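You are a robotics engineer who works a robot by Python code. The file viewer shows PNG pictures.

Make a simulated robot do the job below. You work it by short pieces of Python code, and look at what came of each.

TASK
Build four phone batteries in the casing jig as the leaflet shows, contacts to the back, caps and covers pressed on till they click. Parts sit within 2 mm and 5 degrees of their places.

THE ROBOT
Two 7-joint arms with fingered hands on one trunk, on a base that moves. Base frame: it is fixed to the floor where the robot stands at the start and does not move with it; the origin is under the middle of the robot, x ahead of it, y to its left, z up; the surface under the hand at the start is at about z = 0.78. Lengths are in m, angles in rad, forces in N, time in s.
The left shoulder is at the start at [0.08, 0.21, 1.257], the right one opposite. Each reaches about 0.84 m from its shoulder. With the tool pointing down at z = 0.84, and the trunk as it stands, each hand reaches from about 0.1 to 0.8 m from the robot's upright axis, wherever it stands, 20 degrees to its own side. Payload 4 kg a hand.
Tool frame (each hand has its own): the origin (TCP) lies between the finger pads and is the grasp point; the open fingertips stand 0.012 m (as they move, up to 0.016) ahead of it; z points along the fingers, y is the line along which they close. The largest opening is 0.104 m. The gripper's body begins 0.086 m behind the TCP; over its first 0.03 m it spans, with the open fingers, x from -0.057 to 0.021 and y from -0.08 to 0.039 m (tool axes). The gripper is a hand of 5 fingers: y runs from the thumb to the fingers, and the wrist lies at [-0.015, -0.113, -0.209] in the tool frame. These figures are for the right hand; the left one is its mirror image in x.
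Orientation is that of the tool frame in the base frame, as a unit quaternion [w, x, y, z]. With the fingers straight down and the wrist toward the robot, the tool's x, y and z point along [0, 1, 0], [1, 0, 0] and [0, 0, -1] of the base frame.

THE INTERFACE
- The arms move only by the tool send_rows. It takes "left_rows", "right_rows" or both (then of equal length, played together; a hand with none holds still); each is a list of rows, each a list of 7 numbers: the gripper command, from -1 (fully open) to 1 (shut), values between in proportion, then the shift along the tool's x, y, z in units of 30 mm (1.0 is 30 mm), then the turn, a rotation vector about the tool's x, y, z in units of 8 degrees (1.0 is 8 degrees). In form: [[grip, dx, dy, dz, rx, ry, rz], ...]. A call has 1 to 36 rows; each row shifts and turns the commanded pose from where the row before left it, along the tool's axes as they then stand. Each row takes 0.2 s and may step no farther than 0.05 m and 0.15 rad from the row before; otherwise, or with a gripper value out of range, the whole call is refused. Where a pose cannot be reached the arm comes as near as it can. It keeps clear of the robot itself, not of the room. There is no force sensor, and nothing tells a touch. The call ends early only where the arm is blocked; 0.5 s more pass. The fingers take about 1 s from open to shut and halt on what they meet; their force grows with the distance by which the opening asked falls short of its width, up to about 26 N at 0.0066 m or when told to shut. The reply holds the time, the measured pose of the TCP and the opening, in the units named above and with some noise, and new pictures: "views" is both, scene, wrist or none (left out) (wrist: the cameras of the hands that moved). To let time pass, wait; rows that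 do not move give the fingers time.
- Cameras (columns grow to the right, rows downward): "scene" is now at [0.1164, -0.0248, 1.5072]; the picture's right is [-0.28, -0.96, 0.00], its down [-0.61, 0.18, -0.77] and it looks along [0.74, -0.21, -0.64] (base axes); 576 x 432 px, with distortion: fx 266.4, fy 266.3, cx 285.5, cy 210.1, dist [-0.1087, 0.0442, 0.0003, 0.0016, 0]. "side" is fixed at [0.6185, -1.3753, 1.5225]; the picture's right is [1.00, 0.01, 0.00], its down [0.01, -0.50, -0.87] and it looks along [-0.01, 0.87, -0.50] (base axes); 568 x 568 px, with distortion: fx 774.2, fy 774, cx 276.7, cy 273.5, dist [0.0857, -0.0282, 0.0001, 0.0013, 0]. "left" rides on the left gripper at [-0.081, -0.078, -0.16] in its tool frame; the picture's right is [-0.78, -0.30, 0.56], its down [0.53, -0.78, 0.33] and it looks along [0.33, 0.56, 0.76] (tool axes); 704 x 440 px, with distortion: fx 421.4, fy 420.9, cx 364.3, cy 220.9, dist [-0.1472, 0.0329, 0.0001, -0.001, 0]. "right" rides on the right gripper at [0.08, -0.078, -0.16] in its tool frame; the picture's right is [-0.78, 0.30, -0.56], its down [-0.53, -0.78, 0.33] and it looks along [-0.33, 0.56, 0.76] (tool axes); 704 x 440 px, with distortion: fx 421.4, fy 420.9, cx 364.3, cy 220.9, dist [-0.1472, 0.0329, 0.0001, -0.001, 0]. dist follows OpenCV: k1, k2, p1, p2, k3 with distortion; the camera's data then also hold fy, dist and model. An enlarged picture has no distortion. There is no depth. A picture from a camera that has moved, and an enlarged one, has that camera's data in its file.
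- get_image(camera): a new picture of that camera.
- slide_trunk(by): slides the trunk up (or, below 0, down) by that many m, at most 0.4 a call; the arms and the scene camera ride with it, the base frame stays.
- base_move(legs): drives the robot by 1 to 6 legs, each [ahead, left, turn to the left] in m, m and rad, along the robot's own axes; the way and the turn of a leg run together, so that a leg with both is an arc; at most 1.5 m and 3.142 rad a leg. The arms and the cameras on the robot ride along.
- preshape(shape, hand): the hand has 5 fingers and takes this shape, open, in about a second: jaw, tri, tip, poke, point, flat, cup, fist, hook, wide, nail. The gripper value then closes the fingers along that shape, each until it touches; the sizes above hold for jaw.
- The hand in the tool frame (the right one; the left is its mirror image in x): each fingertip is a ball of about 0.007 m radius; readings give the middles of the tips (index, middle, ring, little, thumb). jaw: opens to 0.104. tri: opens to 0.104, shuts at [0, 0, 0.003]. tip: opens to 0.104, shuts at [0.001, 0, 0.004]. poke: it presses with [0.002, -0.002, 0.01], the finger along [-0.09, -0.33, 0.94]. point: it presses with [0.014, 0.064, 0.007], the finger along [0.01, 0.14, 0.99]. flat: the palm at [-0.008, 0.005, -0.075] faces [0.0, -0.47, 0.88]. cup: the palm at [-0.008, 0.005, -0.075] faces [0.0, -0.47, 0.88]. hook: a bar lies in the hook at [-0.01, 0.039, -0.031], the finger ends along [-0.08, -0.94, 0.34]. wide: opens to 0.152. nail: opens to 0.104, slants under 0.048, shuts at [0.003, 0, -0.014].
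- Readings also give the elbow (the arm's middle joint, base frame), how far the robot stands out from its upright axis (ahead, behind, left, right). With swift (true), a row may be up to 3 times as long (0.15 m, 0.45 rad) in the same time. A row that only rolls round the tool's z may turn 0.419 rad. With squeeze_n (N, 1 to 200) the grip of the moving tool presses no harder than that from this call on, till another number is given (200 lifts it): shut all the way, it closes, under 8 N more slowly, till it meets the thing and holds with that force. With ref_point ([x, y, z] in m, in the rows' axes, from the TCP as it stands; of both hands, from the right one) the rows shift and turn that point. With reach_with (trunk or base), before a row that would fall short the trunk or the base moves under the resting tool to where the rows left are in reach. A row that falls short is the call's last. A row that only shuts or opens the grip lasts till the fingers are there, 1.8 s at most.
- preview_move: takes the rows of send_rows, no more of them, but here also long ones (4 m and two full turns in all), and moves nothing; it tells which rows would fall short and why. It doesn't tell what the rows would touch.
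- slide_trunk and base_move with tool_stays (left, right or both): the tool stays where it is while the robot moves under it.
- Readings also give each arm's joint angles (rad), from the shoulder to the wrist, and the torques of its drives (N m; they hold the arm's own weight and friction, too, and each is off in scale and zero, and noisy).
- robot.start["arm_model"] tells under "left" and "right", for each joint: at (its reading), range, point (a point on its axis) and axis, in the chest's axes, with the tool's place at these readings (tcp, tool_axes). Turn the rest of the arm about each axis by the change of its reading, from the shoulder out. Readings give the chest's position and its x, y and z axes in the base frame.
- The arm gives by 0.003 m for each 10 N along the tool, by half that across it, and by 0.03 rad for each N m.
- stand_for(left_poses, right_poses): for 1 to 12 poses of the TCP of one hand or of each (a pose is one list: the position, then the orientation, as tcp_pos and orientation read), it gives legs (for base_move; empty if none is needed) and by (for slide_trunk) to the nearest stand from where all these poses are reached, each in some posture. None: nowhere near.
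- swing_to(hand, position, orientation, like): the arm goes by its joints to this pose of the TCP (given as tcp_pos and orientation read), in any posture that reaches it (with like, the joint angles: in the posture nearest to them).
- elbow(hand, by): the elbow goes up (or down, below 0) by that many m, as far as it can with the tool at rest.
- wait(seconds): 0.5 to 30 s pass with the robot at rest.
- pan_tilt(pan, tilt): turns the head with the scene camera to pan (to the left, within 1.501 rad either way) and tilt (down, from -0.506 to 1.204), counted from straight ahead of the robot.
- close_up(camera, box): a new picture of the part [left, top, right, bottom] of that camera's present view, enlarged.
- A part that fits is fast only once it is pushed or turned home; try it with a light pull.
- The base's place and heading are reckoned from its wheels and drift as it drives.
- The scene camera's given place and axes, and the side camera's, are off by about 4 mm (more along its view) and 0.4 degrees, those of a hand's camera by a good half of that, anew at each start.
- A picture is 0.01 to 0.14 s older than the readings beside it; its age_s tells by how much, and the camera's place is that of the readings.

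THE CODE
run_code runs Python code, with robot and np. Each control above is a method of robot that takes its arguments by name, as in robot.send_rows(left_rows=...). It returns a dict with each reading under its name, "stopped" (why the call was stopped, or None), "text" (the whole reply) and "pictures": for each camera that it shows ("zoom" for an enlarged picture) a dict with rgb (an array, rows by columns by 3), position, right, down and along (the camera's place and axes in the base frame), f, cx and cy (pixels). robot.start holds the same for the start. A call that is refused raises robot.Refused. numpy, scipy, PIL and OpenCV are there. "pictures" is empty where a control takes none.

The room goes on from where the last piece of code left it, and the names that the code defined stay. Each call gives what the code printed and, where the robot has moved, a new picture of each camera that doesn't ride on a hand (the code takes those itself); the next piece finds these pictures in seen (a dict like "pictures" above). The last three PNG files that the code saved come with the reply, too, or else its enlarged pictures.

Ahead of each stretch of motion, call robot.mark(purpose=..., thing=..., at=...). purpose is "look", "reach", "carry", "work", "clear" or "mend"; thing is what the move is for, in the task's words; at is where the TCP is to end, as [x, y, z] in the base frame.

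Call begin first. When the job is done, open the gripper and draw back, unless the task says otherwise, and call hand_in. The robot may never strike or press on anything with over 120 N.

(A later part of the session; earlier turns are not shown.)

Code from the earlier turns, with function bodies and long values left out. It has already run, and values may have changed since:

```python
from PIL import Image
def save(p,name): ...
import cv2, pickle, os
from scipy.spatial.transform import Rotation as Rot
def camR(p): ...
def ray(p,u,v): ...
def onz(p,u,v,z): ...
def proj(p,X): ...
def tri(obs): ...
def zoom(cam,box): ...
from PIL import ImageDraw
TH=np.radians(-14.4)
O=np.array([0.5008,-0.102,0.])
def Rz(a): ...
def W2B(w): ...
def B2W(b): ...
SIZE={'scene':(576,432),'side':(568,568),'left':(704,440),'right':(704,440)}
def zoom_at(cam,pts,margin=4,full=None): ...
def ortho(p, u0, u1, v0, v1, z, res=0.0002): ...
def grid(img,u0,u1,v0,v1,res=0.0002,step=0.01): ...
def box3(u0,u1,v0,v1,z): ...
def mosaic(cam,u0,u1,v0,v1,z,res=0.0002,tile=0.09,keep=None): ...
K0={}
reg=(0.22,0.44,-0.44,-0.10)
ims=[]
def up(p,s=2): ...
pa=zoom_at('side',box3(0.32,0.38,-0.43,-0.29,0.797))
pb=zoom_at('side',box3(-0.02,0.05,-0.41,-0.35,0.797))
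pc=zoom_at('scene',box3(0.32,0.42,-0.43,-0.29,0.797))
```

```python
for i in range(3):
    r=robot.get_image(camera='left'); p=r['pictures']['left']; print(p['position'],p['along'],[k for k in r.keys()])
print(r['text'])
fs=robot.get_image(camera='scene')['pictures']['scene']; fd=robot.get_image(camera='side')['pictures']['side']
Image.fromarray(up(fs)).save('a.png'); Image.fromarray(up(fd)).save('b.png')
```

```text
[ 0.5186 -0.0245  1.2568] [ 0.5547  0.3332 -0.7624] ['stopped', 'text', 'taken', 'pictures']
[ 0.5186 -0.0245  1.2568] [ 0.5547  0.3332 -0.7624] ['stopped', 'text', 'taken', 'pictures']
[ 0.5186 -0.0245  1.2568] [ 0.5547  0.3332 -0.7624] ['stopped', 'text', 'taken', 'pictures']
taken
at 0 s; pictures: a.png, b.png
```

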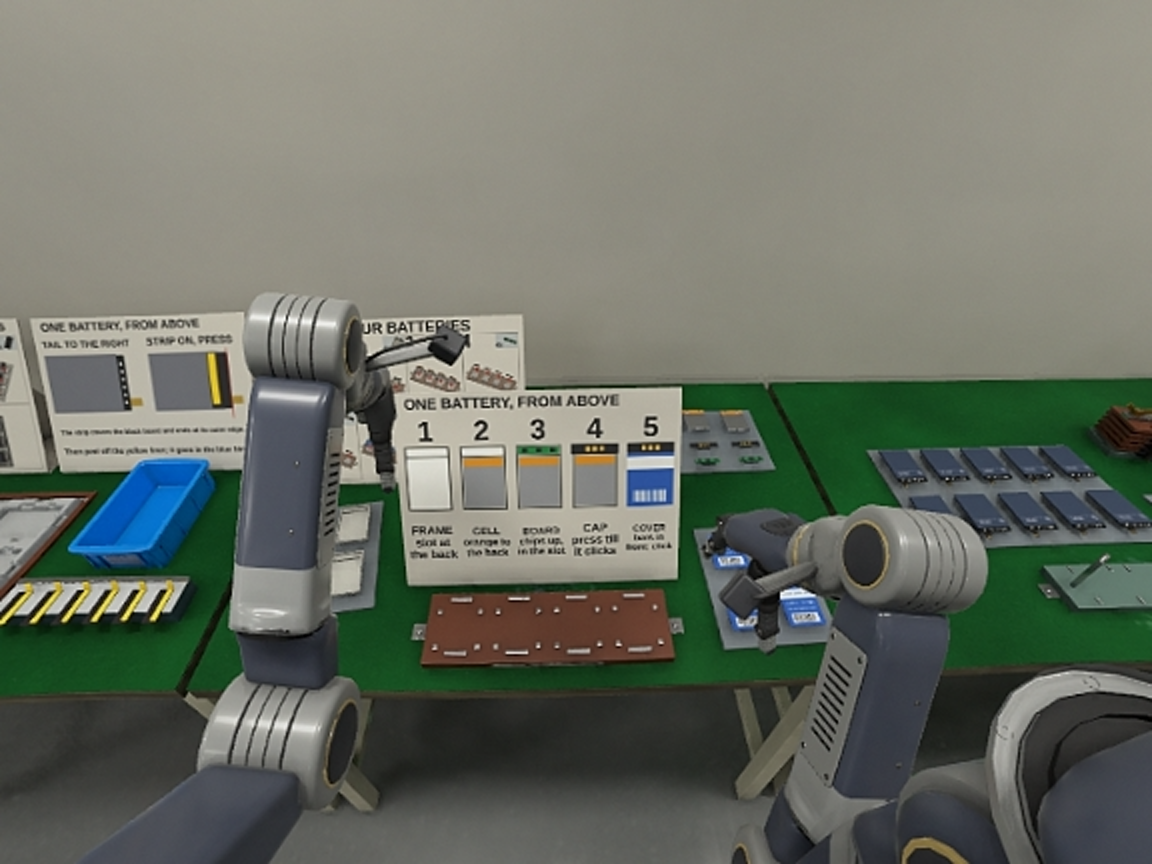

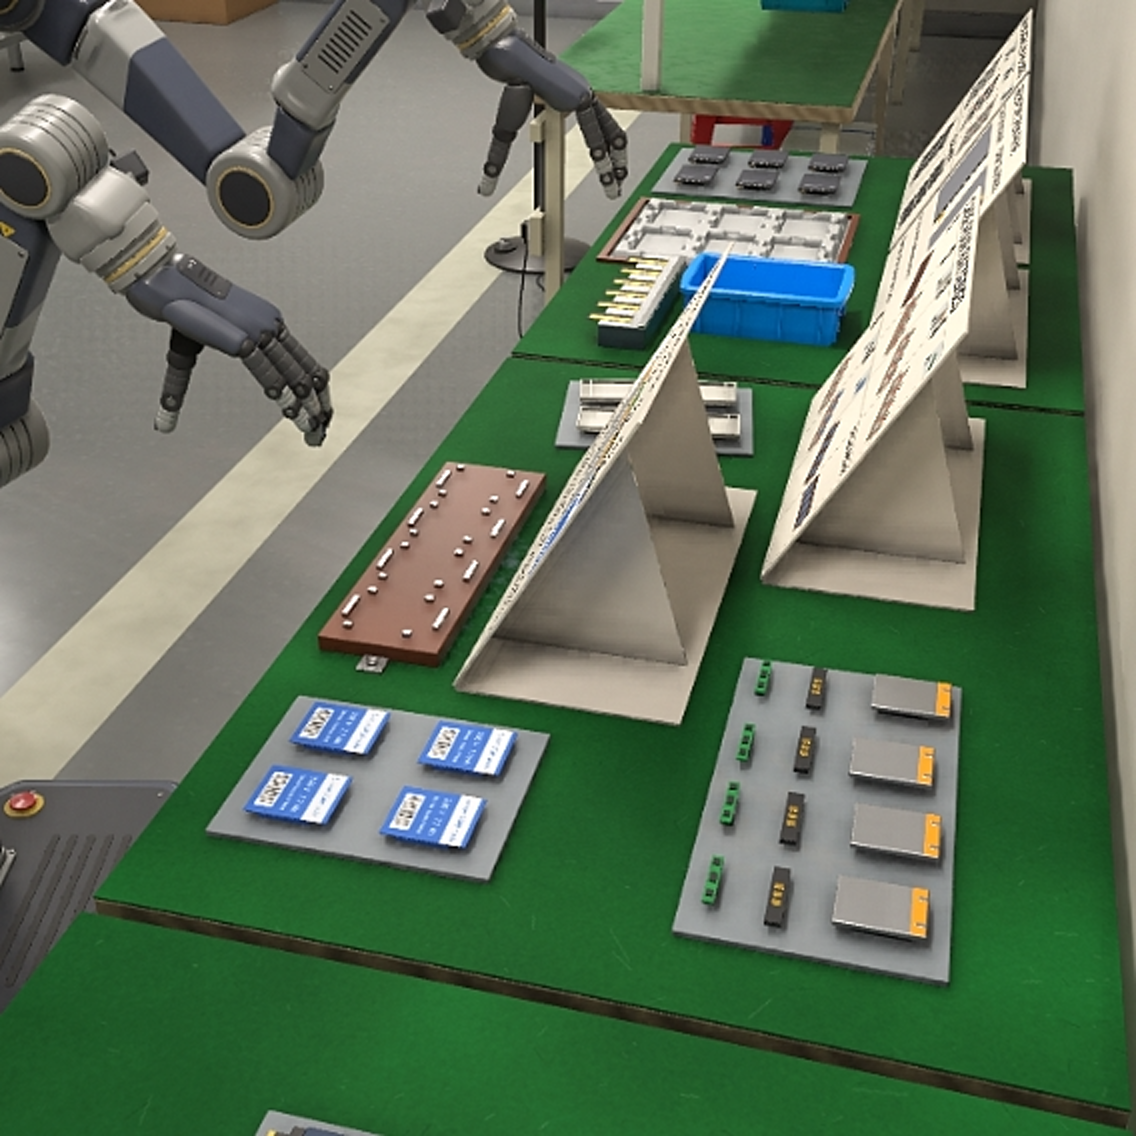

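```python
def T(a,b): 
    X,e=tri([(fs,a[0]/2,a[1]/2),(fd,b[0]/2,b[1]/2)]); return B2W(X),np.round(e[0],4)
print('leaf TR',T((681,388),(638,425))); print('leaf TL',T((395,394),(731,243))); print('leaf BR',T((678,578),(455,685)))
print('leaf BL',B2W(onz(fs,408/2,585/2,0.782)))
print('leaf2 TR',T((523,314),(968,335))); print('leaf2 BR',B2W(onz(fd,762/2,580/2,0.782)))
print('table front',B2W(onz(fd,97/2,897/2,0.78)),B2W(onz(fd,512/2,352/2,0.78)),B2W(onz(fs,500/2,688/2,0.78)))
print('legs',B2W(onz(fs,745/2,797/2,0.0)),B2W(onz(fs,372/2,808/2,0.0)))
for z in (0.2,0.25,0.3): print('base',onz(fd,178/2,785/2,z))
AM=robot.start['arm_model']
def rotm(a,t): return Rot.from_rotvec(np.asarray(a)*t).as_matrix()
def fk(hand,q,full=False):
    m=AM[hand]; R=np.eye(3); t=np.zeros(3); pts=[];axs=[]
    for i in range(7):
        a=np.array(m['axis'][i]);a/=np.linalg.norm(a); p=np.array(m['point'][i])
        pts.append(R@p+t); axs.append(R@a)
        Ri=rotm(a,q[i]-m['at'][i]); t=t+R@(p-Ri@p); R=R@Ri
    P=R@np.array(m['tcp'])+t; Rt=R@np.array(m['tool_axes']).T
    return (P,Rt,np.array(pts),np.array(axs)) if full else (P,Rt)
def ik(hand,P,R,q0,n=60,pull=0.0):
    m=AM[hand]; lo,hi=np.array(m['range']).T; q=np.array(q0,float); mid=(lo+hi)/2
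    for it in range(n):
        p,r,pts,axs=fk(hand,q,True); e=np.r_[P-p,0.3*Rot.from_matrix(R@r.T).as_rotvec()]
        J=np.vstack([np.cross(axs,p-pts).T,0.3*axs.T]); Ji=J.T@np.linalg.inv(J@J.T+1e-4*np.eye(6))
        dq=Ji@e
        if pull and it<n-10:
            g=-((q-mid)/((hi-lo)/2))**5; dq+=pull*(np.eye(7)-Ji@J)@g
        s=np.abs(dq).max(); 
        if s>0.3: dq*=0.3/s
        q=np.clip(q+dq,lo+0.01,hi-0.01)
        if not pull and np.linalg.norm(e)<1e-5: break
    p,r=fk(hand,q); return q,np.linalg.norm(P-p)+0.3*np.linalg.norm(Rot.from_matrix(R@r.T).as_rotvec()),min((q-lo).min(),(hi-q).min())
RSTD=np.array([[0,1,0],[1,0,0],[0,0,-1.]]).T
def toolR(yaw_deg): return Rz(TH+np.radians(yaw_deg))@RSTD   # yaw 0: y to the back; +90: y to the left
def quat(R):
    x,y,z,w=Rot.from_matrix(R).as_quat(); return [w,x,y,z]
def pose(w,yaw): return list(W2B(w))+quat(toolR(yaw))
Rp=[pose([0.44,v,0.797],90) for v in(-0.135,-0.39)]+[pose([0.32,-0.135,0.797],90),pose([-0.01,0.128,0.81],90),pose([-0.01,-0.128,0.81],90),pose([0.01,-0.38,0.8],90)]
Lp=[pose([0.18,0.415,0.8],-80),pose([0.08,0.315,0.8],-80),pose([-0.01,0.128,0.81],-90),pose([-0.01,-0.128,0.81],-90)]
print(robot.stand_for(right_poses=Rp)['text']); print(robot.stand_for(left_poses=Lp)['text']); print(robot.stand_for(left_poses=Lp,right_poses=Rp)['text'])
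```

```text
leaf TR (array([ 0.2277, -0.2027,  1.0444]), np.float64(0.0036))
leaf TL (array([0.2258, 0.2145, 1.0444]), np.float64(0.0039))
leaf BR (array([ 0.0786, -0.2041,  0.7873]), np.float64(0.0011))
leaf BL [0.0815 0.2214 0.782 ]
leaf2 TR (array([0.4506, 0.0362, 1.0458]), np.float64(0.006))
leaf2 BR [0.2973 0.0377 0.782 ]
table front [-0.0837 -0.4993  0.78  ] [-0.0822  0.5068  0.78  ] [-0.0819  0.0659  0.78  ]
legs [-0.0431 -0.4585  0.    ] [-0.0417  0.4542  0.    ]
base [0.093  0.2851 0.2   ]
base [0.1129 0.2223 0.25  ]
base [0.1327 0.1595 0.3   ]
legs: [[0.375, -0.225, 0.0], [0.0, 0.0, 0.262]]
by: 0.0
legs: [[0.225, 0.075, 0.0], [0.0, 0.0, -0.262]]
by: -0.1
legs: [[0.375, -0.15, 0.0]]
by: 0.0
at 0 s; pictures: scene, side
```

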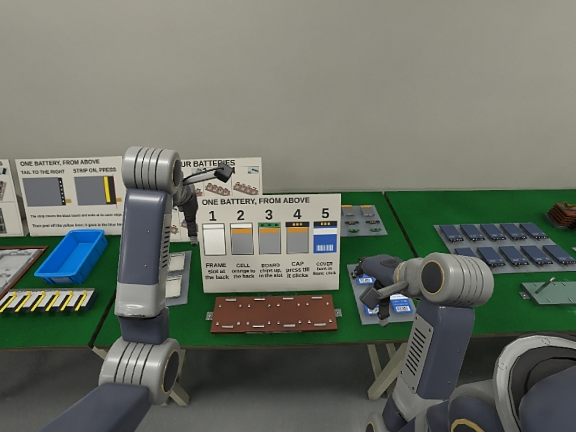

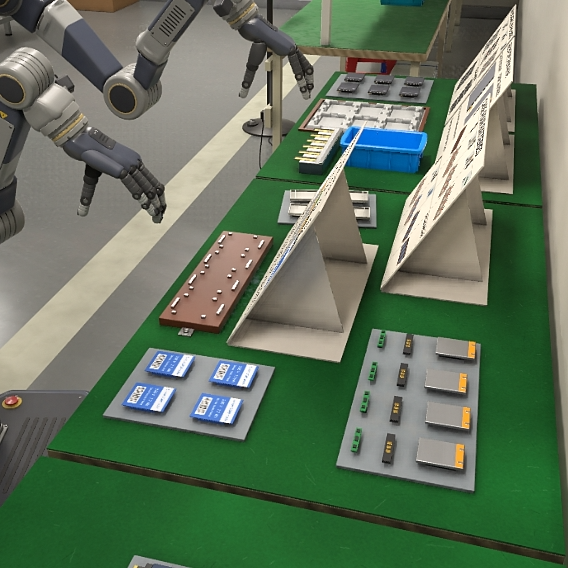

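```python
K0['fs']=fs;K0['fd']=fd
# keep sharp pictures of the far tray and covers from this stand for later calibration
K0['sc_far']=zoom_at('scene',box3(0.32,0.47,-0.43,-0.28,0.797))
robot.mark(purpose='look',thing='casing jig',at=[0.5955,0.0553,1.0956])
r=robot.pan_tilt(pan=0.0,tilt=1.15); print(r['text'])
fs2=r['pictures']['scene']; Image.fromarray(up(fs2)).save('a.png')
```

```text
time: 1.3
left_tcp_pos: [0.5958, 0.0549, 1.0959]
left_orientation: [-0.001, 0.708, 0.707, 0.0]
left_gripper_width: 0.1039
left_shape: jaw
left_fingertips: [[-0.0056, 0.0575, 0.0036], [0.011, 0.0593, 0.0045], [0.0275, 0.06, -0.0003], [0.0436, 0.0565, -0.0187], [0.0004, -0.0594, 0.0013]]
left_joint angles: [-0.274, 0.977, -0.093, 1.431, -0.136, -1.792, 0.278]
left_joint torques: [-1.06, 15.6, -0.21, 4.72, -0.34, 0.87, 0.14]
left_elbow: [0.308, 0.1474, 1.0726]
right_tcp_pos: [0.3609, -0.2786, 1.008]
right_orientation: [0.0, 0.708, 0.707, 0.0]
right_gripper_width: 0.1036
right_shape: jaw
right_fingertips: [[0.0069, 0.0578, 0.0024], [-0.011, 0.0592, 0.0042], [-0.0284, 0.0591, 0.0005], [-0.0431, 0.0572, -0.0192], [0.0004, -0.0593, 0.002]]
right_joint angles: [0.148, 0.195, 0.333, 2.37, 0.246, -1.962, -0.332]
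right_joint torques: [0.07, 4.7, -0.01, 3.49, 0.27, 0.86, 0.0]
right_elbow: [0.1205, -0.2092, 0.9567]
trunk travel left (down, up): [-0.632, 0.208]
robot x, y, heading: [0.003, 0.0026, 0.002]
stands out: [0.672, 0.27, 0.289, 0.341]
chest position: [0.0026, -0.0008, 1.2565]
chest axes: [[1.0, 0.0, -0.0024], [0.0, 1.0, 0.0006], [0.0024, -0.0006, 1.0]]
head pan, tilt: [0.0, 1.148]
at 1 s; pictures: scene, side, a.png
```

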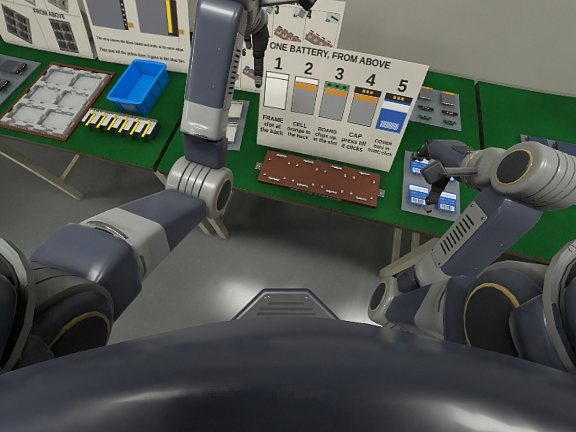

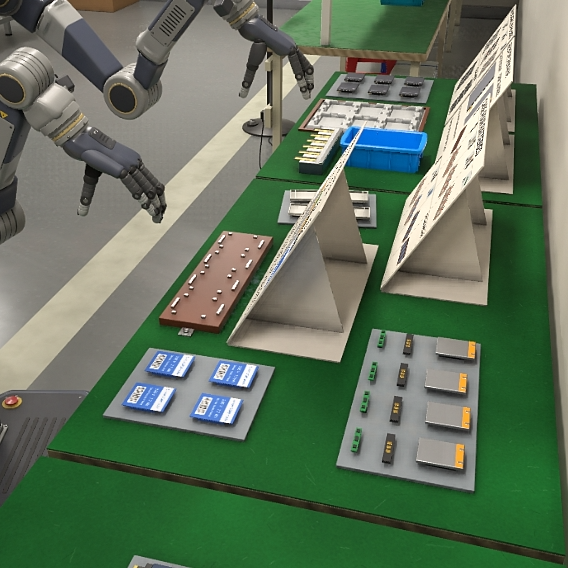

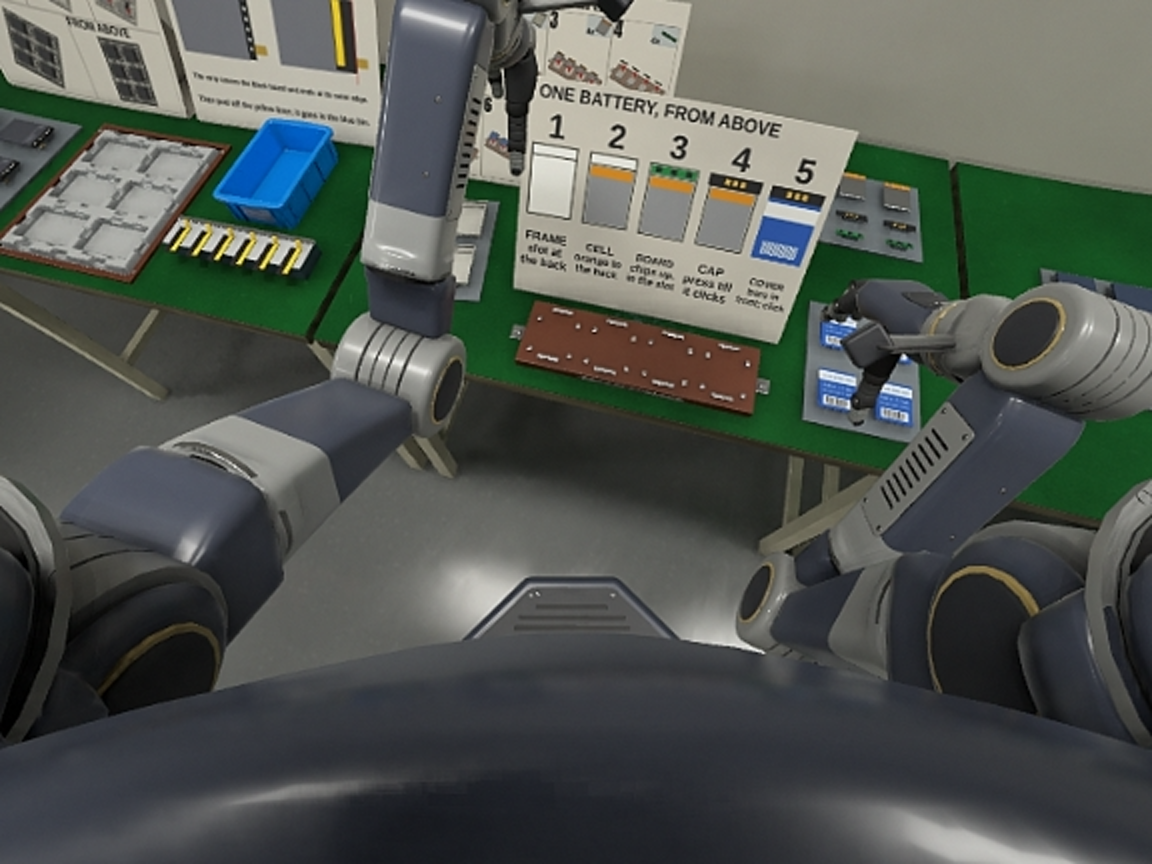

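```python
K0['fs2']=fs2
K0['sc2_jig']=[zoom_at('scene',box3(-0.05,0.05,v-0.04,v+0.04,0.799),full=fs2) for v in (0.1275,0.0425,-0.0425,-0.1275)]
pa=zoom('side',[274,165,369,260]); K0['sd_fr']=pa
im=cv2.resize(pa['rgb'][100:400,40:568],None,fx=3,fy=3,interpolation=cv2.INTER_CUBIC); Image.fromarray(im).save('a.png')
pb=zoom_at('left',box3(0.04,0.13,0.28,0.35,0.803)); K0['l_f1']=pb; Image.fromarray(up(pb)).save('b.png')
```

```text
at 1 s; pictures: a.png, b.png
```

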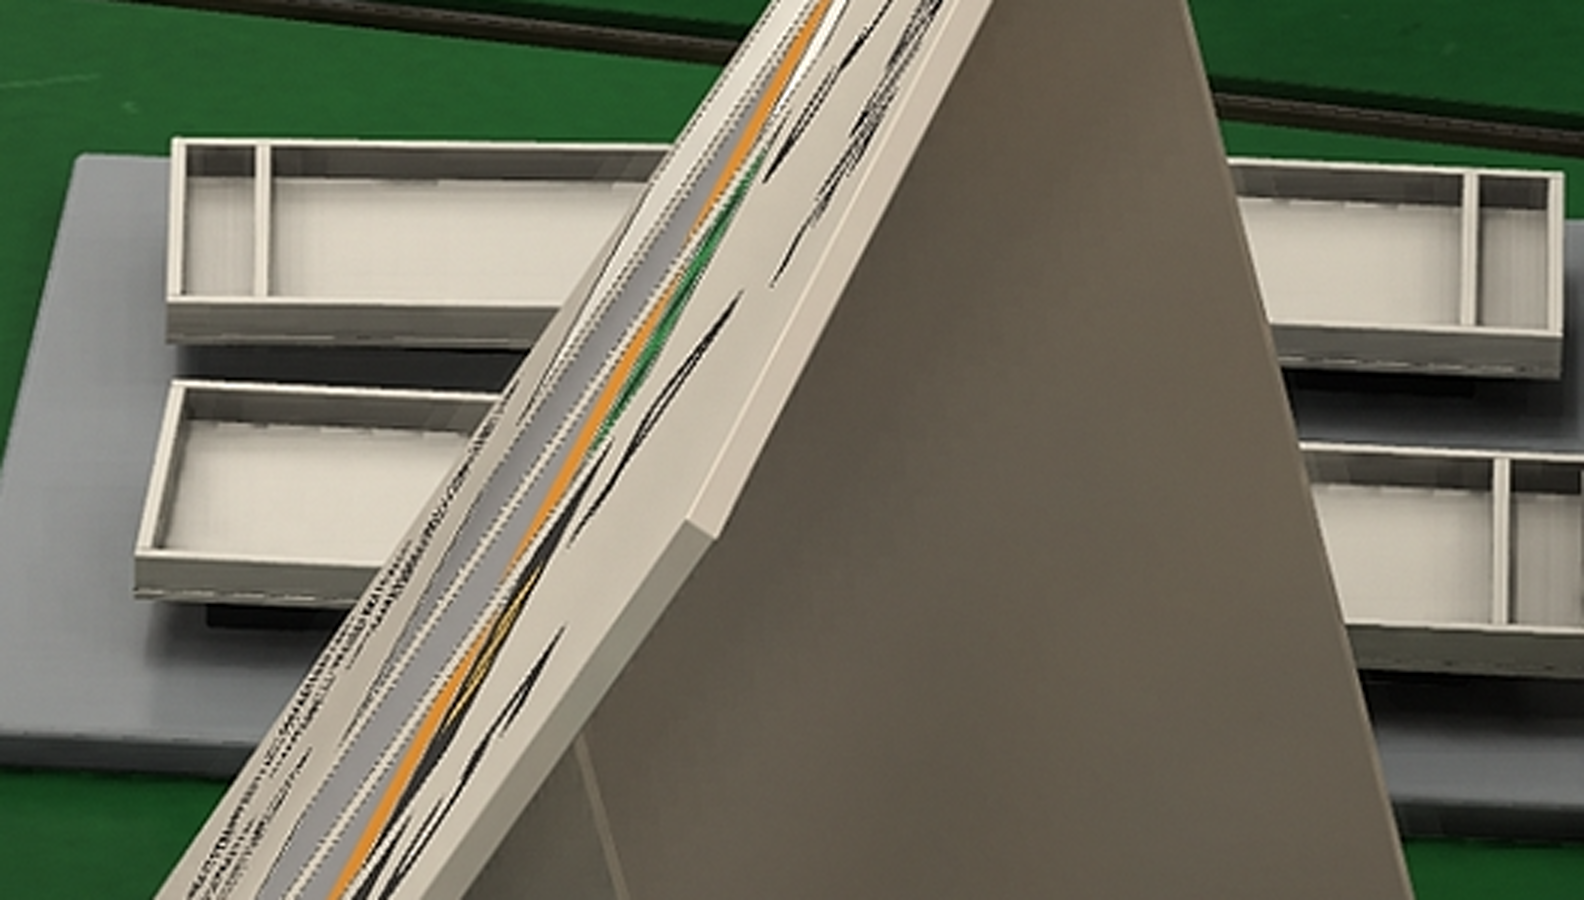

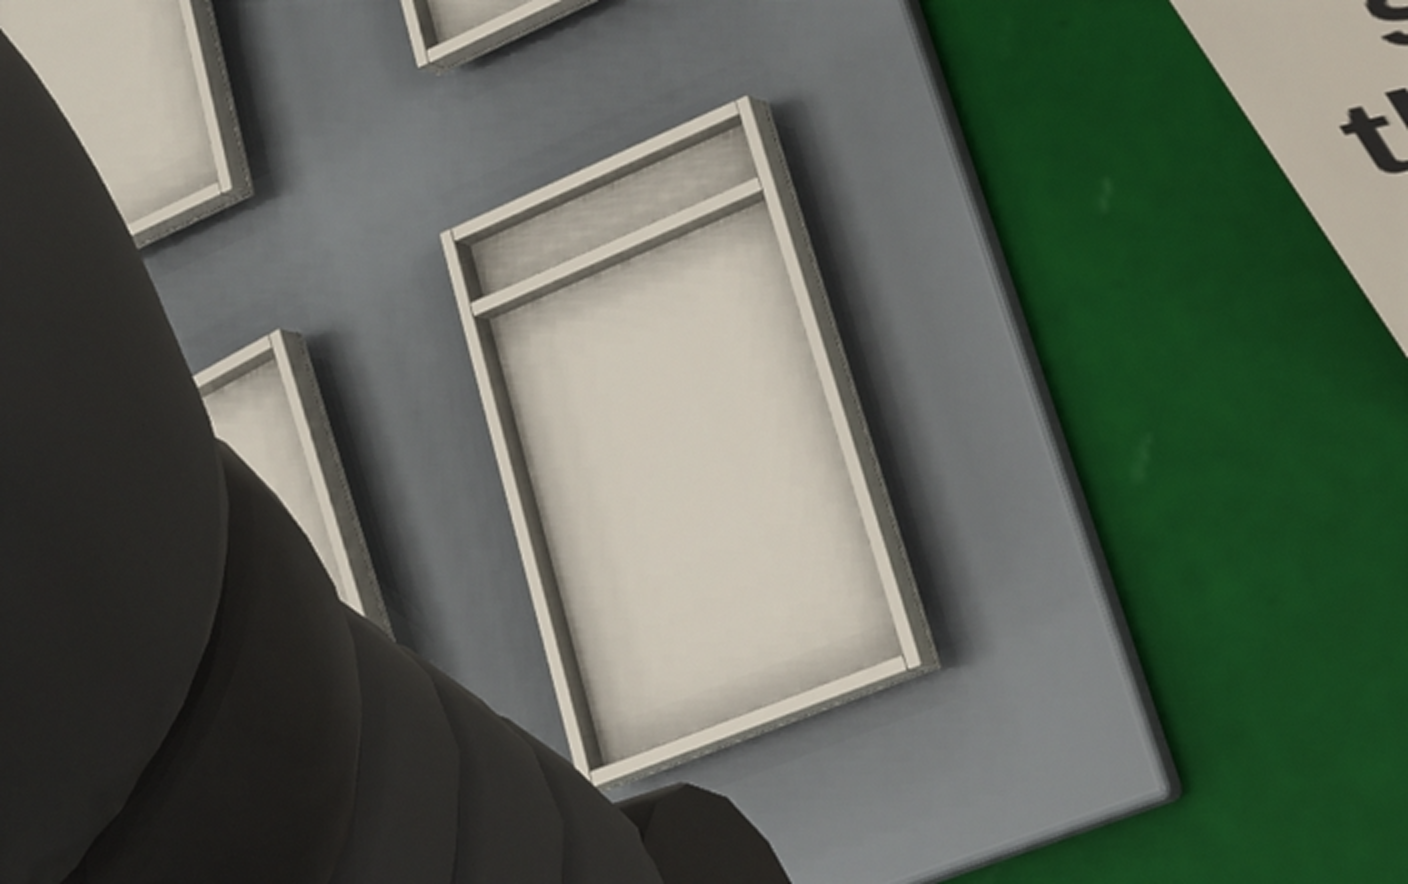

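```python
lib=r'''
import numpy as np, cv2
from scipy.spatial.transform import Rotation as Rot
from scipy.optimize import least_squares
from scipy.ndimage import map_coordinates, gaussian_filter1d
from PIL import Image, ImageDraw
DIM=dict(pitch=.085,su=.0423,sl=.031,st=.005,pv=.0297,pu=.027,pl=.007,pw=.005,
  fL=.0765,fW=.0515,fw=.002,fs=.0105,fH=.0065, cL=.061,cW=.046,co=.009, bL=.008,bW=.046, kL=.012,kW=.055,gp=.008,gw=.005,gl=.006,go=0., vL=.0645,vW=.055,vb0=.0130,vb1=.0290)
def rect(u0,u1,v0,v1,ch,pol=1,z=0,which='fblr'):
    # edges run so that the inside is on the left; pol=+1: the channel is higher inside
    E={'f':((u0,v1,z),(u0,v0,z)),'r':((u0,v0,z),(u1,v0,z)),'b':((u1,v0,z),(u1,v1,z)),'l':((u1,v1,z),(u0,v1,z))}
    return [(E[k][0],E[k][1],ch,pol) for k in which]
def model(kind,D):
    e=[]
    if kind=='jig':
        for i in range(4):
            v=(1.5-i)*D['pitch']
            for s in (1,-1):
                e+=rect(s*D['su']-D['st']/2,s*D['su']+D['st']/2,v-D['sl']/2,v+D['sl']/2,'blue')
                for t in (1,-1): e+=rect(s*D['pu']-D['pl']/2,s*D['pu']+D['pl']/2,v+t*D['pv']-D['pw']/2,v+t*D['pv']+D['pw']/2,'blue')
    if kind=='frame':
        L,W,w=D['fL']/2,D['fW']/2,D['fw']
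        e=rect(-L,L,-W,W,'lum')+rect(-L+w,L-D['fs']-w,-W+w,W-w,'lum',-1)+rect(L-D['fs'],L-w,-W+w,W-w,'lum',-1,which='fb')
    if kind=='cell':
        L,W=D['cL']/2,D['cW']/2
        e=rect(-L,L-D['co'],-W,W,'any',which='flr')+rect(L-D['co'],L,-W,W,'orange')
    if kind=='board': e=rect(-D['bL']/2,D['bL']/2,-D['bW']/2,D['bW']/2,'green')
    if kind=='cap':
        for i in(-1,0,1): e+=rect(D['go']-D['gl']/2,D['go']+D['gl']/2,i*D['gp']-D['gw']/2,i*D['gp']+D['gw']/2,'orange')
        e+=rect(-D['kL']/2,D['kL']/2,-D['kW']/2,D['kW']/2,'any')
    if kind=='cover':
        L,W=D['vL']/2,D['vW']/2
        e=rect(-L,D['vb0'],-W,W,'cblue',which='flr')+rect(-L,L,-W,W,'cblue',which='b')+rect(D['vb0'],D['vb1'],-W,W,'lum')
    return e
def chan(rgb,ch):
    f=rgb.astype(np.float32); R,G,B=f[...,0],f[...,1],f[...,2]
    return {'lum':lambda:(R+G+B)/3,'any':lambda:(R+G+B)/3,'blue':lambda:B,'orange':lambda:R-B,'green':lambda:1.5*G-0.5*R-0.5*B,'cblue':lambda:1.5*B-R}[ch]()
'''
open('lib.py','w').write(lib); exec(lib)
# object pose: [u,v,z,yaw,(tilt about u, tilt about v)] in W
def objT(x):
    R=Rz(TH)@Rz(x[3])
    if len(x)>4: R=R@Rot.from_rotvec([x[4],x[5],0]).as_matrix()
    return R,W2B(x[:3])
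CAL={c:np.zeros(6) for c in SIZE}
def corr(p,cam,cal=None):
    c=CAL[cam] if cal is None else cal; R=camR(p); q=dict(p); q['position']=np.array(p['position'])+R@c[:3]
    R2=R@Rot.from_rotvec(c[3:]).as_matrix(); q['right'],q['down'],q['along']=R2.T; return q
def samples(kind,x,step=0.002,endgap=0.001):
    R,t=objT(x); S=[]
    for i,(a,b,ch,pol) in enumerate(model(kind,DIM)):
        a=np.array(a);b=np.array(b);L=np.linalg.norm(b-a); d=(b-a)/L; n=np.array([-d[1],d[0],0])
        k=max(1,int((L-2*endgap)/step))
        for s in (np.arange(k)+.5)/k: S.append((i,a+d*(endgap+s*(L-2*endgap)),d,n,ch,pol,(L-2*endgap)/k))
    return S
def coarse(p,kind,x,rng=0.004,yaws=(0,),res=0.0002,blur=0.0003,size=None):
    S=samples(kind,x); P=np.array([s[1] for s in S]); N=np.array([s[3] for s in S])
    h=np.abs(P[:,:2]).max(0); h=np.array([np.hypot(*h)]*2) if kind!='jig' else h+0.004
    u1=x[0]+h[0]+rng+.002; v1=x[1]+h[1]+rng+.002
    img=ortho(p,2*x[0]-u1,u1,2*x[1]-v1,v1,x[2],res); ok=cv2.erode((img.sum(2)>0).astype(np.uint8),np.ones((9,9)))>0
    G={}
    for ch in set(s[4] for s in S):
        c=cv2.GaussianBlur(chan(img,ch),(0,0),blur/res); gy,gx=np.gradient(c); G[ch]=(-gy*ok,-gx*ok)
    n=int(rng/res); best=(-1e9,)
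    for dy in yaws:
        Rr=Rz(x[3]+dy); Q=P@Rr.T+x[:3]; Nn=N@Rr.T; sc=np.zeros((2*n+1,2*n+1))
        for s,q,nn in zip(S,Q,Nn):
            r0=int(round((u1-q[0])/res));c0=int(round((v1-q[1])/res)); gu,gv=G[s[4]]
            g=(gu[r0-n:r0+n+1,c0-n:c0+n+1]*nn[0]+gv[r0-n:r0+n+1,c0-n:c0+n+1]*nn[1])
            g=np.abs(g) if s[4]=='any' else np.maximum(g*s[5],0)
            sc+=np.sqrt(np.minimum(g,15))
        i,j=np.unravel_index(sc.argmax(),sc.shape)
        if sc[i,j]>best[0]: best=(sc[i,j],-(i-n)*res,-(j-n)*res,dy)
    y=np.array(x,float); y[0]+=best[1];y[1]+=best[2];y[3]+=best[3]; return y
def edges(p,kind,x,win=0.0008,thr=12,only=None):
    R,t=objT(x); out=[]; C={}; H,Wd=p['rgb'].shape[:2]; ds=np.linspace(-win-.0003,win+.0003,41)
    for (i,q,d,n,ch,pol,L) in samples(kind,x):
        if only is not None and not only(i,q): continue
        if ch not in C: C[ch]=chan(p['rgb'],ch)
        pts=q+ds[:,None,None]*n+np.linspace(-L/2,L/2,5)[None,:,None]*d
        uv=proj(p,pts.reshape(-1,3)@R.T+t)
        if uv.min()<2 or uv[:,0].max()>Wd-3 or uv[:,1].max()>H-3: continue
        pr=map_coordinates(C[ch],[uv[:,1],uv[:,0]],order=1).reshape(41,5).mean(1)
        px=np.linalg.norm(uv[2]-uv[-3])/40
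        g=gaussian_filter1d(pr,max(1.,0.7/px),order=1,mode='nearest'); g=np.abs(g) if ch=='any' else g*pol
        k=g.argmax()
        if k<4 or k>36: continue
        amp=g[k]*max(1.,0.7/px)*3.5
        if amp<thr: continue
        kk=k+0.5*(g[k-1]-g[k+1])/(g[k-1]-2*g[k]+g[k+1]-1e-9)
        w=proj(p,(q+np.interp(kk,np.arange(41),ds)*n)@R.T+t)[0]
        o,dd=ray(p,*w); out.append((i,*(camR(p).T@dd),*w,amp))
    return np.array(out).reshape(-1,7)
def eres(o,Rc,kind,x,E,D=None):
    M=model(kind,D or DIM); R,t=objT(x); A=np.array([m[0] for m in M])@R.T+t; B=np.array([m[1] for m in M])@R.T+t
    i=E[:,0].astype(int); d=E[:,1:4]@Rc.T; c=np.cross(d,B[i]-A[i]); c/=np.linalg.norm(c,axis=1)[:,None]
    return ((A[i]-o)*c).sum(1)*1000
def fitobj(ps,kind,x,free=(0,1,3),wins=(0.0012,0.0007,0.0005),only=None,thr=12):
    x=np.array(x,float); free=list(free)
    for win in wins:
        Es=[edges(p,kind,x,win,thr,only) for p in ps]; x0=x.copy()
        def f(a):
            y=x0.copy(); y[free]+=a*np.where(np.array(free)<3,1e-3,1e-2)
            return np.concatenate([eres(p['position'],camR(p),kind,y,E) for p,E in zip(ps,Es) if len(E)]+[a*0.01])
        s=least_squares(f,np.zeros(len(free)),loss='cauchy',f_scale=0.15); x[free]+=s.x*np.where(np.array(free)<3,1e-3,1e-2)
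    r=s.fun[:-len(free)]; return x,Es,(len(r),round(float(np.median(np.abs(r))),3))
def overlay(p,items,s=2,Es=None):
    im=Image.fromarray(up(p,s) if s!=1 else p['rgb']); d=ImageDraw.Draw(im,'RGBA')
    for kind,x in items:
        R,t=objT(x)
        for a,b,_,_ in model(kind,DIM):
            uv=(proj(p,np.array([a,b])@R.T+t)+.5)*s-.5; d.line([tuple(uv[0]),tuple(uv[1])],fill=(255,0,255,170))
    if Es is not None:
        for e in Es: c=(e[4:6]+.5)*s-.5; d.ellipse([c[0]-1,c[1]-1,c[0]+1,c[1]+1],fill=(0,255,255,255))
    return im
p=robot.get_image(camera='left')['pictures']['left']; print(p['position'],p['along'],p['right'])
JIG=np.array([-0.006,0.0,0.799,0.0])
for cam in ['left','right','scene','side']:
    for p in K0[cam][:3]:
        try:
            x=coarse(p,'jig',JIG,rng=0.012,res=0.0004,blur=0.0005); x,Es,q=fitobj([p],'jig',x); print(cam,x,q)
        except Exception as e: print(cam,e)
p=K0['l_f1']; x=coarse(p,'frame',np.array([0.085,0.317,0.7985,np.radians(9)]),yaws=np.radians(np.arange(-3,3.1,.5)))
x,Es,q=fitobj([p],'frame',x); print(x,q); overlay(p,[('frame',x)],2,Es[0]).save('a.png')
print(np.round([np.median(eres(p['position'],camR(p),'frame',x,Es[0][Es[0][:,0]==i])) if (Es[0][:,0]==i).any() else np.nan for i in range(10)],2))
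```

```text
[ 0.519  -0.0249  1.2571] [ 0.5539  0.3336 -0.7628] [-0.298  -0.776  -0.5558]
left [-0.0064  0.0002  0.799   0.0007] (98, 0.42)
left [-0.0065  0.0003  0.799  -0.0001] (96, 0.425)
left [-0.0061  0.0002  0.799  -0.0007] (94, 0.072)
right [-0.0059  0.003   0.799   0.0004] (124, 0.247)
right [-0.0059  0.0024  0.799  -0.0008] (150, 0.229)
right [-0.0058  0.0012  0.799  -0.001 ] (117, 0.152)
scene [ 0.003   0.0019  0.799  -0.0002] (128, 0.243)
scene [ 0.0031  0.0012  0.799  -0.0006] (229, 0.272)
scene [0.0031 0.0003 0.799  0.    ] (125, 0.242)
side [-0.0026  0.0005  0.799  -0.0072] (168, 0.27)
side [-0.002   0.0003  0.799  -0.0034] (246, 0.315)
side [-0.0021  0.001   0.799  -0.0037] (139, 0.06)
[0.0859 0.3196 0.7985 0.1589] (268, 0.209)
[-0.12 -0.56 -0.48 -0.01 -0.32 -0.14 -0.51 -0.14 -0.01 -0.59]
at 1 s; pictures: a.png
```

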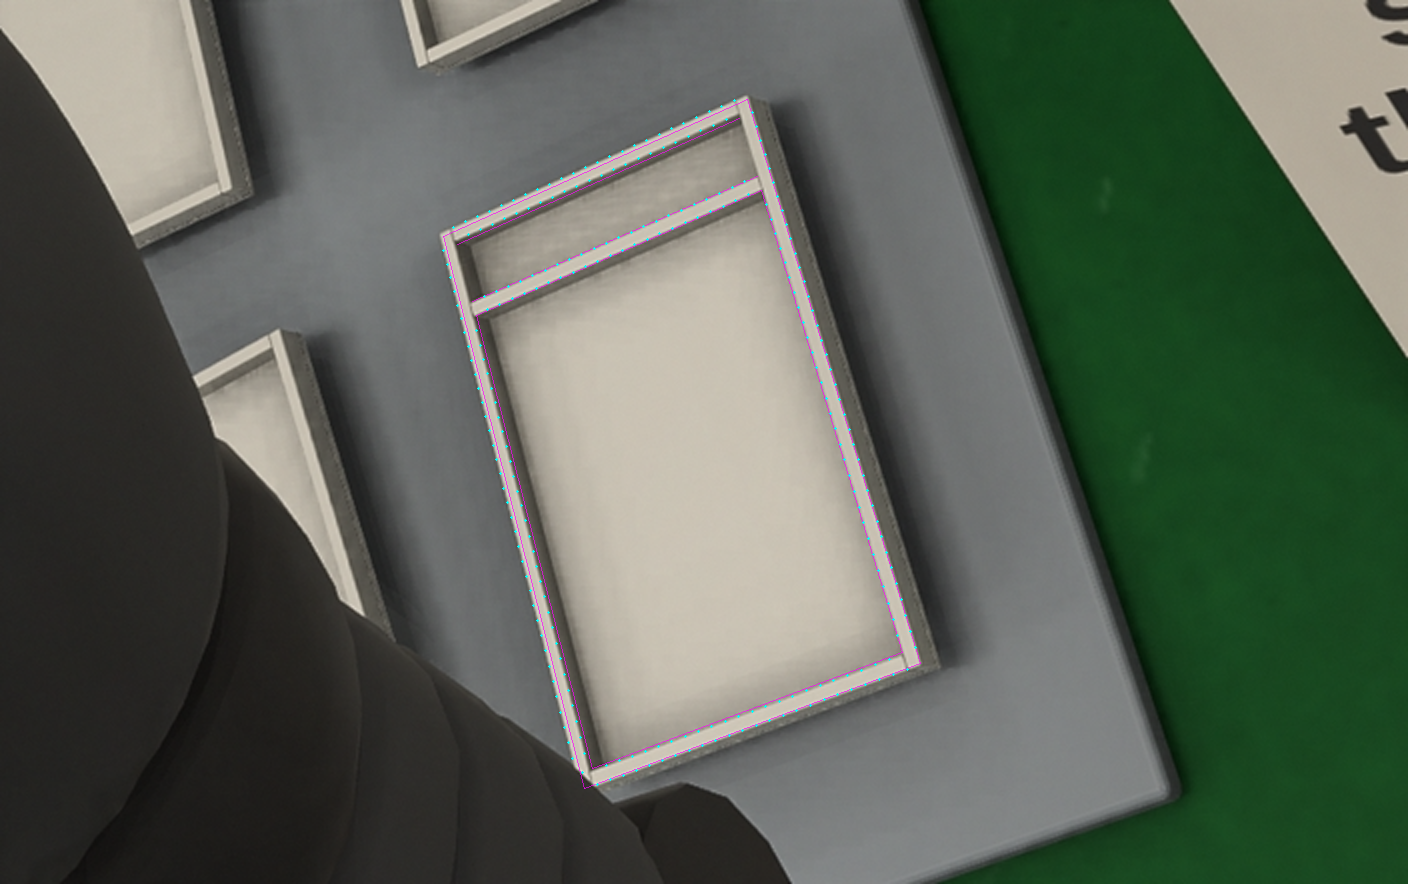

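```python
lib2=r'''
PAR={}; PRI={}; OBS=[]; KIND={}
def addpar(k,v,sig):
    if k not in PAR: PAR[k]=float(v); PRI[k]=(float(v),sig)
DK={'jig':['su','sl','st','pv','pu','pl','pw'],'frame':['fL','fW','fw','fs'],'cell':['cL','cW','co'],'board':['bL','bW'],'cap':['kL','kW','gp','gw','gl','go'],'cover':['vL','vW','vb0','vb1']}
for k in DK:
    for d in DK[k]: addpar(('D',d),DIM[d],0.002)
for c in SIZE:
    s=1 if c in('scene','side') else 0.6
    for i in range(6): addpar(('C',c,i),0,s*(0.004 if i<3 else 0.006)*(1.5 if i==2 else 1))
STAND=[0]; ZK={}
for i in range(3): addpar(('S',0,i),0,1e-7)
def addobj(name,kind,x,zkey=None):
    KIND[name]=kind; ZK[name]=('Z',zkey or name)
    for i in (0,1,3): PAR.pop(('O',name,i),None); addpar(('O',name,i),x[i],0.05 if i<3 else 0.3)
    addpar(ZK[name],x[2],0.02)
def objx(name,P=None):
    P=P or PAR; return np.array([P[('O',name,0)],P[('O',name,1)],P[ZK[name]],P[('O',name,3)]])
def posekey(p,cam): return (cam,)+tuple(np.round(np.r_[p['position'],p['along']],4))
def campose(cam,pos,R,pk,st,P):
    c=np.array([P[('C',cam,i)]+P.get(('P',pk,i),0.) for i in range(6)])
    o=pos+R@c[:3]; R=R@Rot.from_rotvec(c[3:]).as_matrix()
    if cam!='side':
        s=[P[('S',st,i)] for i in range(3)]; Q=Rz(s[2]); o=Q@(o-O)+O+[s[0],s[1],0]; R=Q@R
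    return o,R
def fix(p):
    # the picture with its camera's place corrected, in the true frame
    o,R=campose(p['cam'],np.array(p['position']),camR(p),posekey(p,p['cam']),p['st'],PAR)
    q=dict(p); q['position']=o; q['right'],q['down'],q['along']=R.T; return q
def tag(p,cam): p['cam']=cam; p['st']=STAND[0]; return p
def addobs(p,name,E,w=1.):
    if len(E)<6: return
    cam=p['cam']; pk=posekey(p,cam)
    if cam!='side':
        for i in range(6): addpar(('P',pk,i),0,0.0003 if i<3 else 0.0012)
    dist=np.linalg.norm(W2B(objx(name)[:3])-p['position'])
    sig=max(0.08,dist/p['f']*1000*0.6)*max(1,np.sqrt(len(E)/12))/w
    OBS.append(dict(cam=cam,pos=np.array(p['position']),R=camR(p),pk=pk,st=p['st'],name=name,E=E,sig=sig,c=max(0.1,dist/p['f']*1000*0.5)))
def okeys(o):
    n=o['name']; k=[('C',o['cam'],i) for i in range(6)]+[('O',n,0),('O',n,1),('O',n,3),ZK[n]]+[('D',d) for d in DK[KIND[n]]]
    if o['cam']!='side': k+=[('P',o['pk'],i) for i in range(6)]+[('S',o['st'],i) for i in range(3)]
    return k
def ores(o,P):
    D=dict(DIM); D.update({d:P[('D',d)] for d in DK[KIND[o['name']]]})
    return eres(*campose(o['cam'],o['pos'],o['R'],o['pk'],o['st'],P),KIND[o['name']],objx(o['name'],P),o['E'],D)
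COV={}
def BA(n=4,soft=1.):
    keys=list(PAR); ix={k:i for i,k in enumerate(keys)}
    for it in range(n):
        H=np.diag([1/PRI[k][1]**2 for k in keys]); g=np.array([(PAR[k]-PRI[k][0])/PRI[k][1]**2 for k in keys])
        for o in OBS:
            ks=okeys(o); r=ores(o,PAR)
            if it==0 and (soft>1 or 'J' not in o):
                J=[]
                for k in ks:
                    PAR[k]+=1e-6; J.append((ores(o,PAR)-r)/1e-6); PAR[k]-=1e-6
                o['J']=np.array(J).T
            J=o['J']; c=o['c']*(soft**(1-it/max(1,n-2)) if it<n-2 else 1); w=1/(1+(r/c)**2)/o['sig']**2; I=[ix[k] for k in ks]
            H[np.ix_(I,I)]+=J.T@(J*w[:,None]); g[I]+=J.T@(w*r)
        s=1/np.sqrt(np.diag(H)); Hi=np.linalg.inv(H*s*s[:,None])*s*s[:,None]; dx=-Hi@g
        for k,d in zip(keys,dx): PAR[k]+=d
    for k in keys: COV[k]=np.sqrt(Hi[ix[k],ix[k]])
    for k in keys:
        if k[0]=='D': DIM[k[1]]=PAR[k]
def report(names=None,cams=True):
    if cams:
        for c in SIZE: print(c,np.round([PAR[('C',c,i)]*1000 for i in range(6)],1),'+-',np.round([COV[('C',c,i)]*1000 for i in range(6)],1))
        print({k:round(v*1000,2) for k,v in DIM.items()})
        print('stand',np.round([PAR[('S',STAND[0],i)]*1000 for i in range(3)],1))
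    for n in (names if names is not None else KIND):
        x=objx(n); print(n,np.round(x[:3]*1000,1),round(np.degrees(x[3]),2),'+-',np.round([COV[k]*1000 for k in(('O',n,0),('O',n,1),ZK[n])],1),[(o['cam'][:2],len(o['E']),round(float(np.median(np.abs(ores(o,PAR)))),2)) for o in OBS if o['name']==n][-6:])
def observe(p,name,rng=0.003,yaws=(0,),only=None,add=True,free=(0,1,3),thr=12):
    q=fix(p); kind=KIND[name]; x=objx(name)
    if rng: x=coarse(q,kind,x,rng=rng,yaws=np.radians(yaws),res=0.0003,blur=0.0004)
    x,Es,qual=fitobj([q],kind,x,free=free,only=only,thr=thr)
    if add: addobs(p,name,Es[0])
    return x,Es[0],qual
def shot(cam,name=None,x=None,kind=None,pad=0.006):
    if name: x=objx(name); kind=KIND[name]
    full=tag(robot.get_image(camera=cam)['pictures'][cam],cam)
    R,t=objT(x); P=np.array([m[0] for m in model(kind,DIM)]); lo=P.min(0)-pad; hi=P.max(0)+pad
    pts=np.array([[a,b,0] for a in(lo[0],hi[0]) for b in(lo[1],hi[1])])@R.T+t
    return tag(zoom_at(cam,pts,margin=1,full=fix(full)),cam)
def sheet(ims,name='a.png',w=520,cols=3):
    ims=[i if isinstance(i,Image.Image) else Image.fromarray(i) for i in ims]; ims=[i.resize((w,int(i.height*w/i.width)),Image.LANCZOS) for i in ims]
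    rows=[ims[i:i+cols] for i in range(0,len(ims),cols)]; hs=[max(i.height for i in r) for r in rows]
    S=Image.new('RGB',(w*min(cols,len(ims)),sum(hs)))
    for a,r in enumerate(rows):
        for b,i in enumerate(r): S.paste(i,(b*w,sum(hs[:a])))
    S.save(name)
'''
DIM.update(fL=.077,fW=.052)
open('lib2.py','w').write(lib2); exec(lib2)
addobj('jig','jig',JIG)
for cam in ['left','right','scene','side']:
    for p in K0[cam][:3]: observe(tag(p,cam),'jig',rng=0.012)
for p in K0['sc2_jig']: observe(tag(p,'scene'),'jig',rng=0.012)
BA(10,soft=100); report()
```

```text
scene [-0.2  1.8  1.1 -5.8  0.  -0.2] +- [2.2 2.  1.8 2.5 2.4 1.8]
side [-0.7 -0.2 -1.   2.  -1.4 -2. ] +- [2.8 2.7 3.3 1.6 1.9 2.4]
left [-0.5 -0.4  0.1 -0.1 -0.9 -0.6] +- [1.8 1.8 2.  3.1 3.1 2.7]
right [ 0.3 -0.7  2.4  0.6  0.8  0.2] +- [1.7 1.7 1.9 2.9 2.9 2.1]
{'pitch': 85.0, 'su': np.float64(41.98), 'sl': np.float64(31.19), 'st': np.float64(5.08), 'pv': np.float64(29.53), 'pu': np.float64(26.61), 'pl': np.float64(7.19), 'pw': np.float64(5.11), 'fL': np.float64(77.0), 'fW': np.float64(52.0), 'fw': np.float64(2.0), 'fs': np.float64(10.5), 'fH': 6.5, 'cL': np.float64(61.0), 'cW': np.float64(46.0), 'co': np.float64(9.0), 'bL': np.float64(8.0), 'bW': np.float64(46.0), 'kL': np.float64(12.0), 'kW': np.float64(55.0), 'gp': np.float64(8.0), 'gw': np.float64(5.0), 'gl': np.float64(6.0), 'go': np.float64(0.0), 'vL': np.float64(64.5), 'vW': np.float64(55.0), 'vb0': np.float64(13.0), 'vb1': np.float64(29.0)}
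stand [ 0.  0. -0.]
jig [ -5.3   0.6 801.9] -0.01 +- [1.7 1.7 1.8] [('si', 243, 0.06), ('si', 139, 0.1), ('sc', 125, 0.05), ('sc', 184, 0.06), ('sc', 186, 0.04), ('sc', 127, 0.04)]
at 1 s; pictures: none, as the robot has not moved
```

```python
r9=np.radians(9)
for n,x in dict(F1=[0.086,0.319,0.80,r9],F2=[0.184,0.33,0.80,r9],F3=[0.072,0.402,0.80,r9+np.pi],F4=[0.171,0.414,0.80,r9]).items(): addobj(n,'frame',x,'frameT')
for n,x in dict(V1=[0.008,-0.294,0.797,0],V2=[0.009,-0.379,0.797,0],V3=[0.113,-0.293,0.797,0],V4=[0.114,-0.378,0.797,0]).items(): addobj(n,'cover',x,'coverT')
for i,(u,v) in enumerate([(0.440,-0.136),(0.431,-0.227),(0.440,-0.306),(0.436,-0.388)]): addobj('C%d'%(i+1),'cell',[u,v,0.798,0],'cellT')
for i,(u,v) in enumerate([(0.321,-0.138),(0.321,-0.231),(0.321,-0.307),(0.323,-0.391)]): addobj('B%d'%(i+1),'board',[u,v,0.797,0],'boardT')
for i,(u,v) in enumerate([(0.365,-0.143),(0.366,-0.227),(0.367,-0.311),(0.368,-0.395)]): addobj('K%d'%(i+1),'cap',[u,v,0.797,0],'capT')
ims=[]
todo=[('left','F1'),('left','F2'),('left','F4'),('scene','F1'),('scene','F2'),('side','F3'),('right','V1'),('right','V3'),('side','V1'),('side','V2'),('side','V3'),('side','V4'),('scene','V2'),('scene','V1')]
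tmp=[]
for cam,n in todo:
    p=shot(cam,n); x,E,q=observe(p,n,rng=0.008,yaws=np.arange(-3,3.1,1),add=False); print(cam,n,x,q); tmp.append((p,n,E)); ims.append(overlay(fix(p),[(KIND[n],x)],1,E))
sheet(ims,'a.png',w=380,cols=5)
ims=[];tmp2=[]
for cam,n in [('side',k+str(i)) for k in 'CBK' for i in(1,2,3,4)]+[('scene',k+str(i)) for k in 'CBK' for i in(3,4)]:
    p=shot(cam,n); x,E,q=observe(p,n,rng=0.008,yaws=np.arange(-2,2.1,1),add=False); print(cam,n,x,q); tmp2.append((p,n,E))
    im=overlay(fix(p),[(KIND[n],x)],2,E); c=proj(fix(p),W2B(x[:3]))[0]*2; h=300 if cam=='side' else 150; ims.append(im.crop((c[0]-h,c[1]-h*.75,c[0]+h,c[1]+h*.75)))
sheet(ims,'b.png',w=400,cols=4)
```

```text
left F1 [0.0863 0.32   0.8    0.1591] (274, 0.086)
left F2 [0.1866 0.3327 0.8    0.1592] (274, 0.071)
left F4 [0.1681 0.4183 0.8    0.1592] (182, 0.072)
scene F1 [0.0869 0.3202 0.8    0.1612] (148, 0.114)
scene F2 [0.1872 0.3331 0.8    0.1608] (184, 0.142)
side F3 [0.0684 0.3969 0.8    3.3778] (201, 0.058)
right V1 [ 0.0086 -0.292   0.797   0.0146] (160, 0.191)
right V3 [ 0.1129 -0.29    0.797   0.0144] (160, 0.179)
side V1 [ 0.0099 -0.2926  0.797   0.0148] (160, 0.144)
side V2 [ 0.0112 -0.3774  0.797   0.0153] (160, 0.136)
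side V3 [ 0.1147 -0.2913  0.797   0.0159] (160, 0.129)
side V4 [ 0.1158 -0.376   0.797   0.0159] (160, 0.142)
scene V2 [ 0.0097 -0.3761  0.797   0.0152] (132, 0.069)
scene V1 [ 0.0086 -0.2918  0.797   0.0147] (140, 0.04)
side C1 [ 0.4384 -0.131   0.798   0.0159] (96, 0.116)
side C2 [ 0.4297 -0.2228  0.798   0.0178] (94, 0.044)
side C3 [ 0.4387 -0.3034  0.798   0.0176] (96, 0.049)
side C4 [ 0.4346 -0.3848  0.798   0.0171] (96, 0.061)
side B1 [ 0.3205 -0.133   0.797   0.0191] (50, 0.08)
side B2 [ 0.3201 -0.2266  0.797   0.0158] (50, 0.052)
side B3 [ 0.3205 -0.3029  0.797   0.0164] (50, 0.04)
side B4 [ 0.3229 -0.3882  0.797   0.0157] (50, 0.049)
side K1 [ 0.3645 -0.1375  0.797   0.0146] (80, 0.07)
side K2 [ 0.3657 -0.2223  0.797   0.0147] (79, 0.049)
side K3 [ 0.3668 -0.3069  0.797   0.0141] (79, 0.053)
side K4 [ 0.3679 -0.3916  0.797   0.014 ] (80, 0.042)
scene C3 [ 0.4422 -0.3055  0.798   0.0156] (84, 0.088)
scene C4 [ 0.4381 -0.3872  0.798   0.0154] (118, 0.094)
scene B3 [ 0.3213 -0.303   0.797   0.0109] (39, 0.022)
scene B4 [ 0.3235 -0.3886  0.797   0.0091] (38, 0.034)
scene K3 [ 0.3661 -0.3058  0.797   0.0154] (75, 0.037)
scene K4 [ 0.3671 -0.3907  0.797   0.0149] (77, 0.04)
at 1 s; pictures: a.png, b.png
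```

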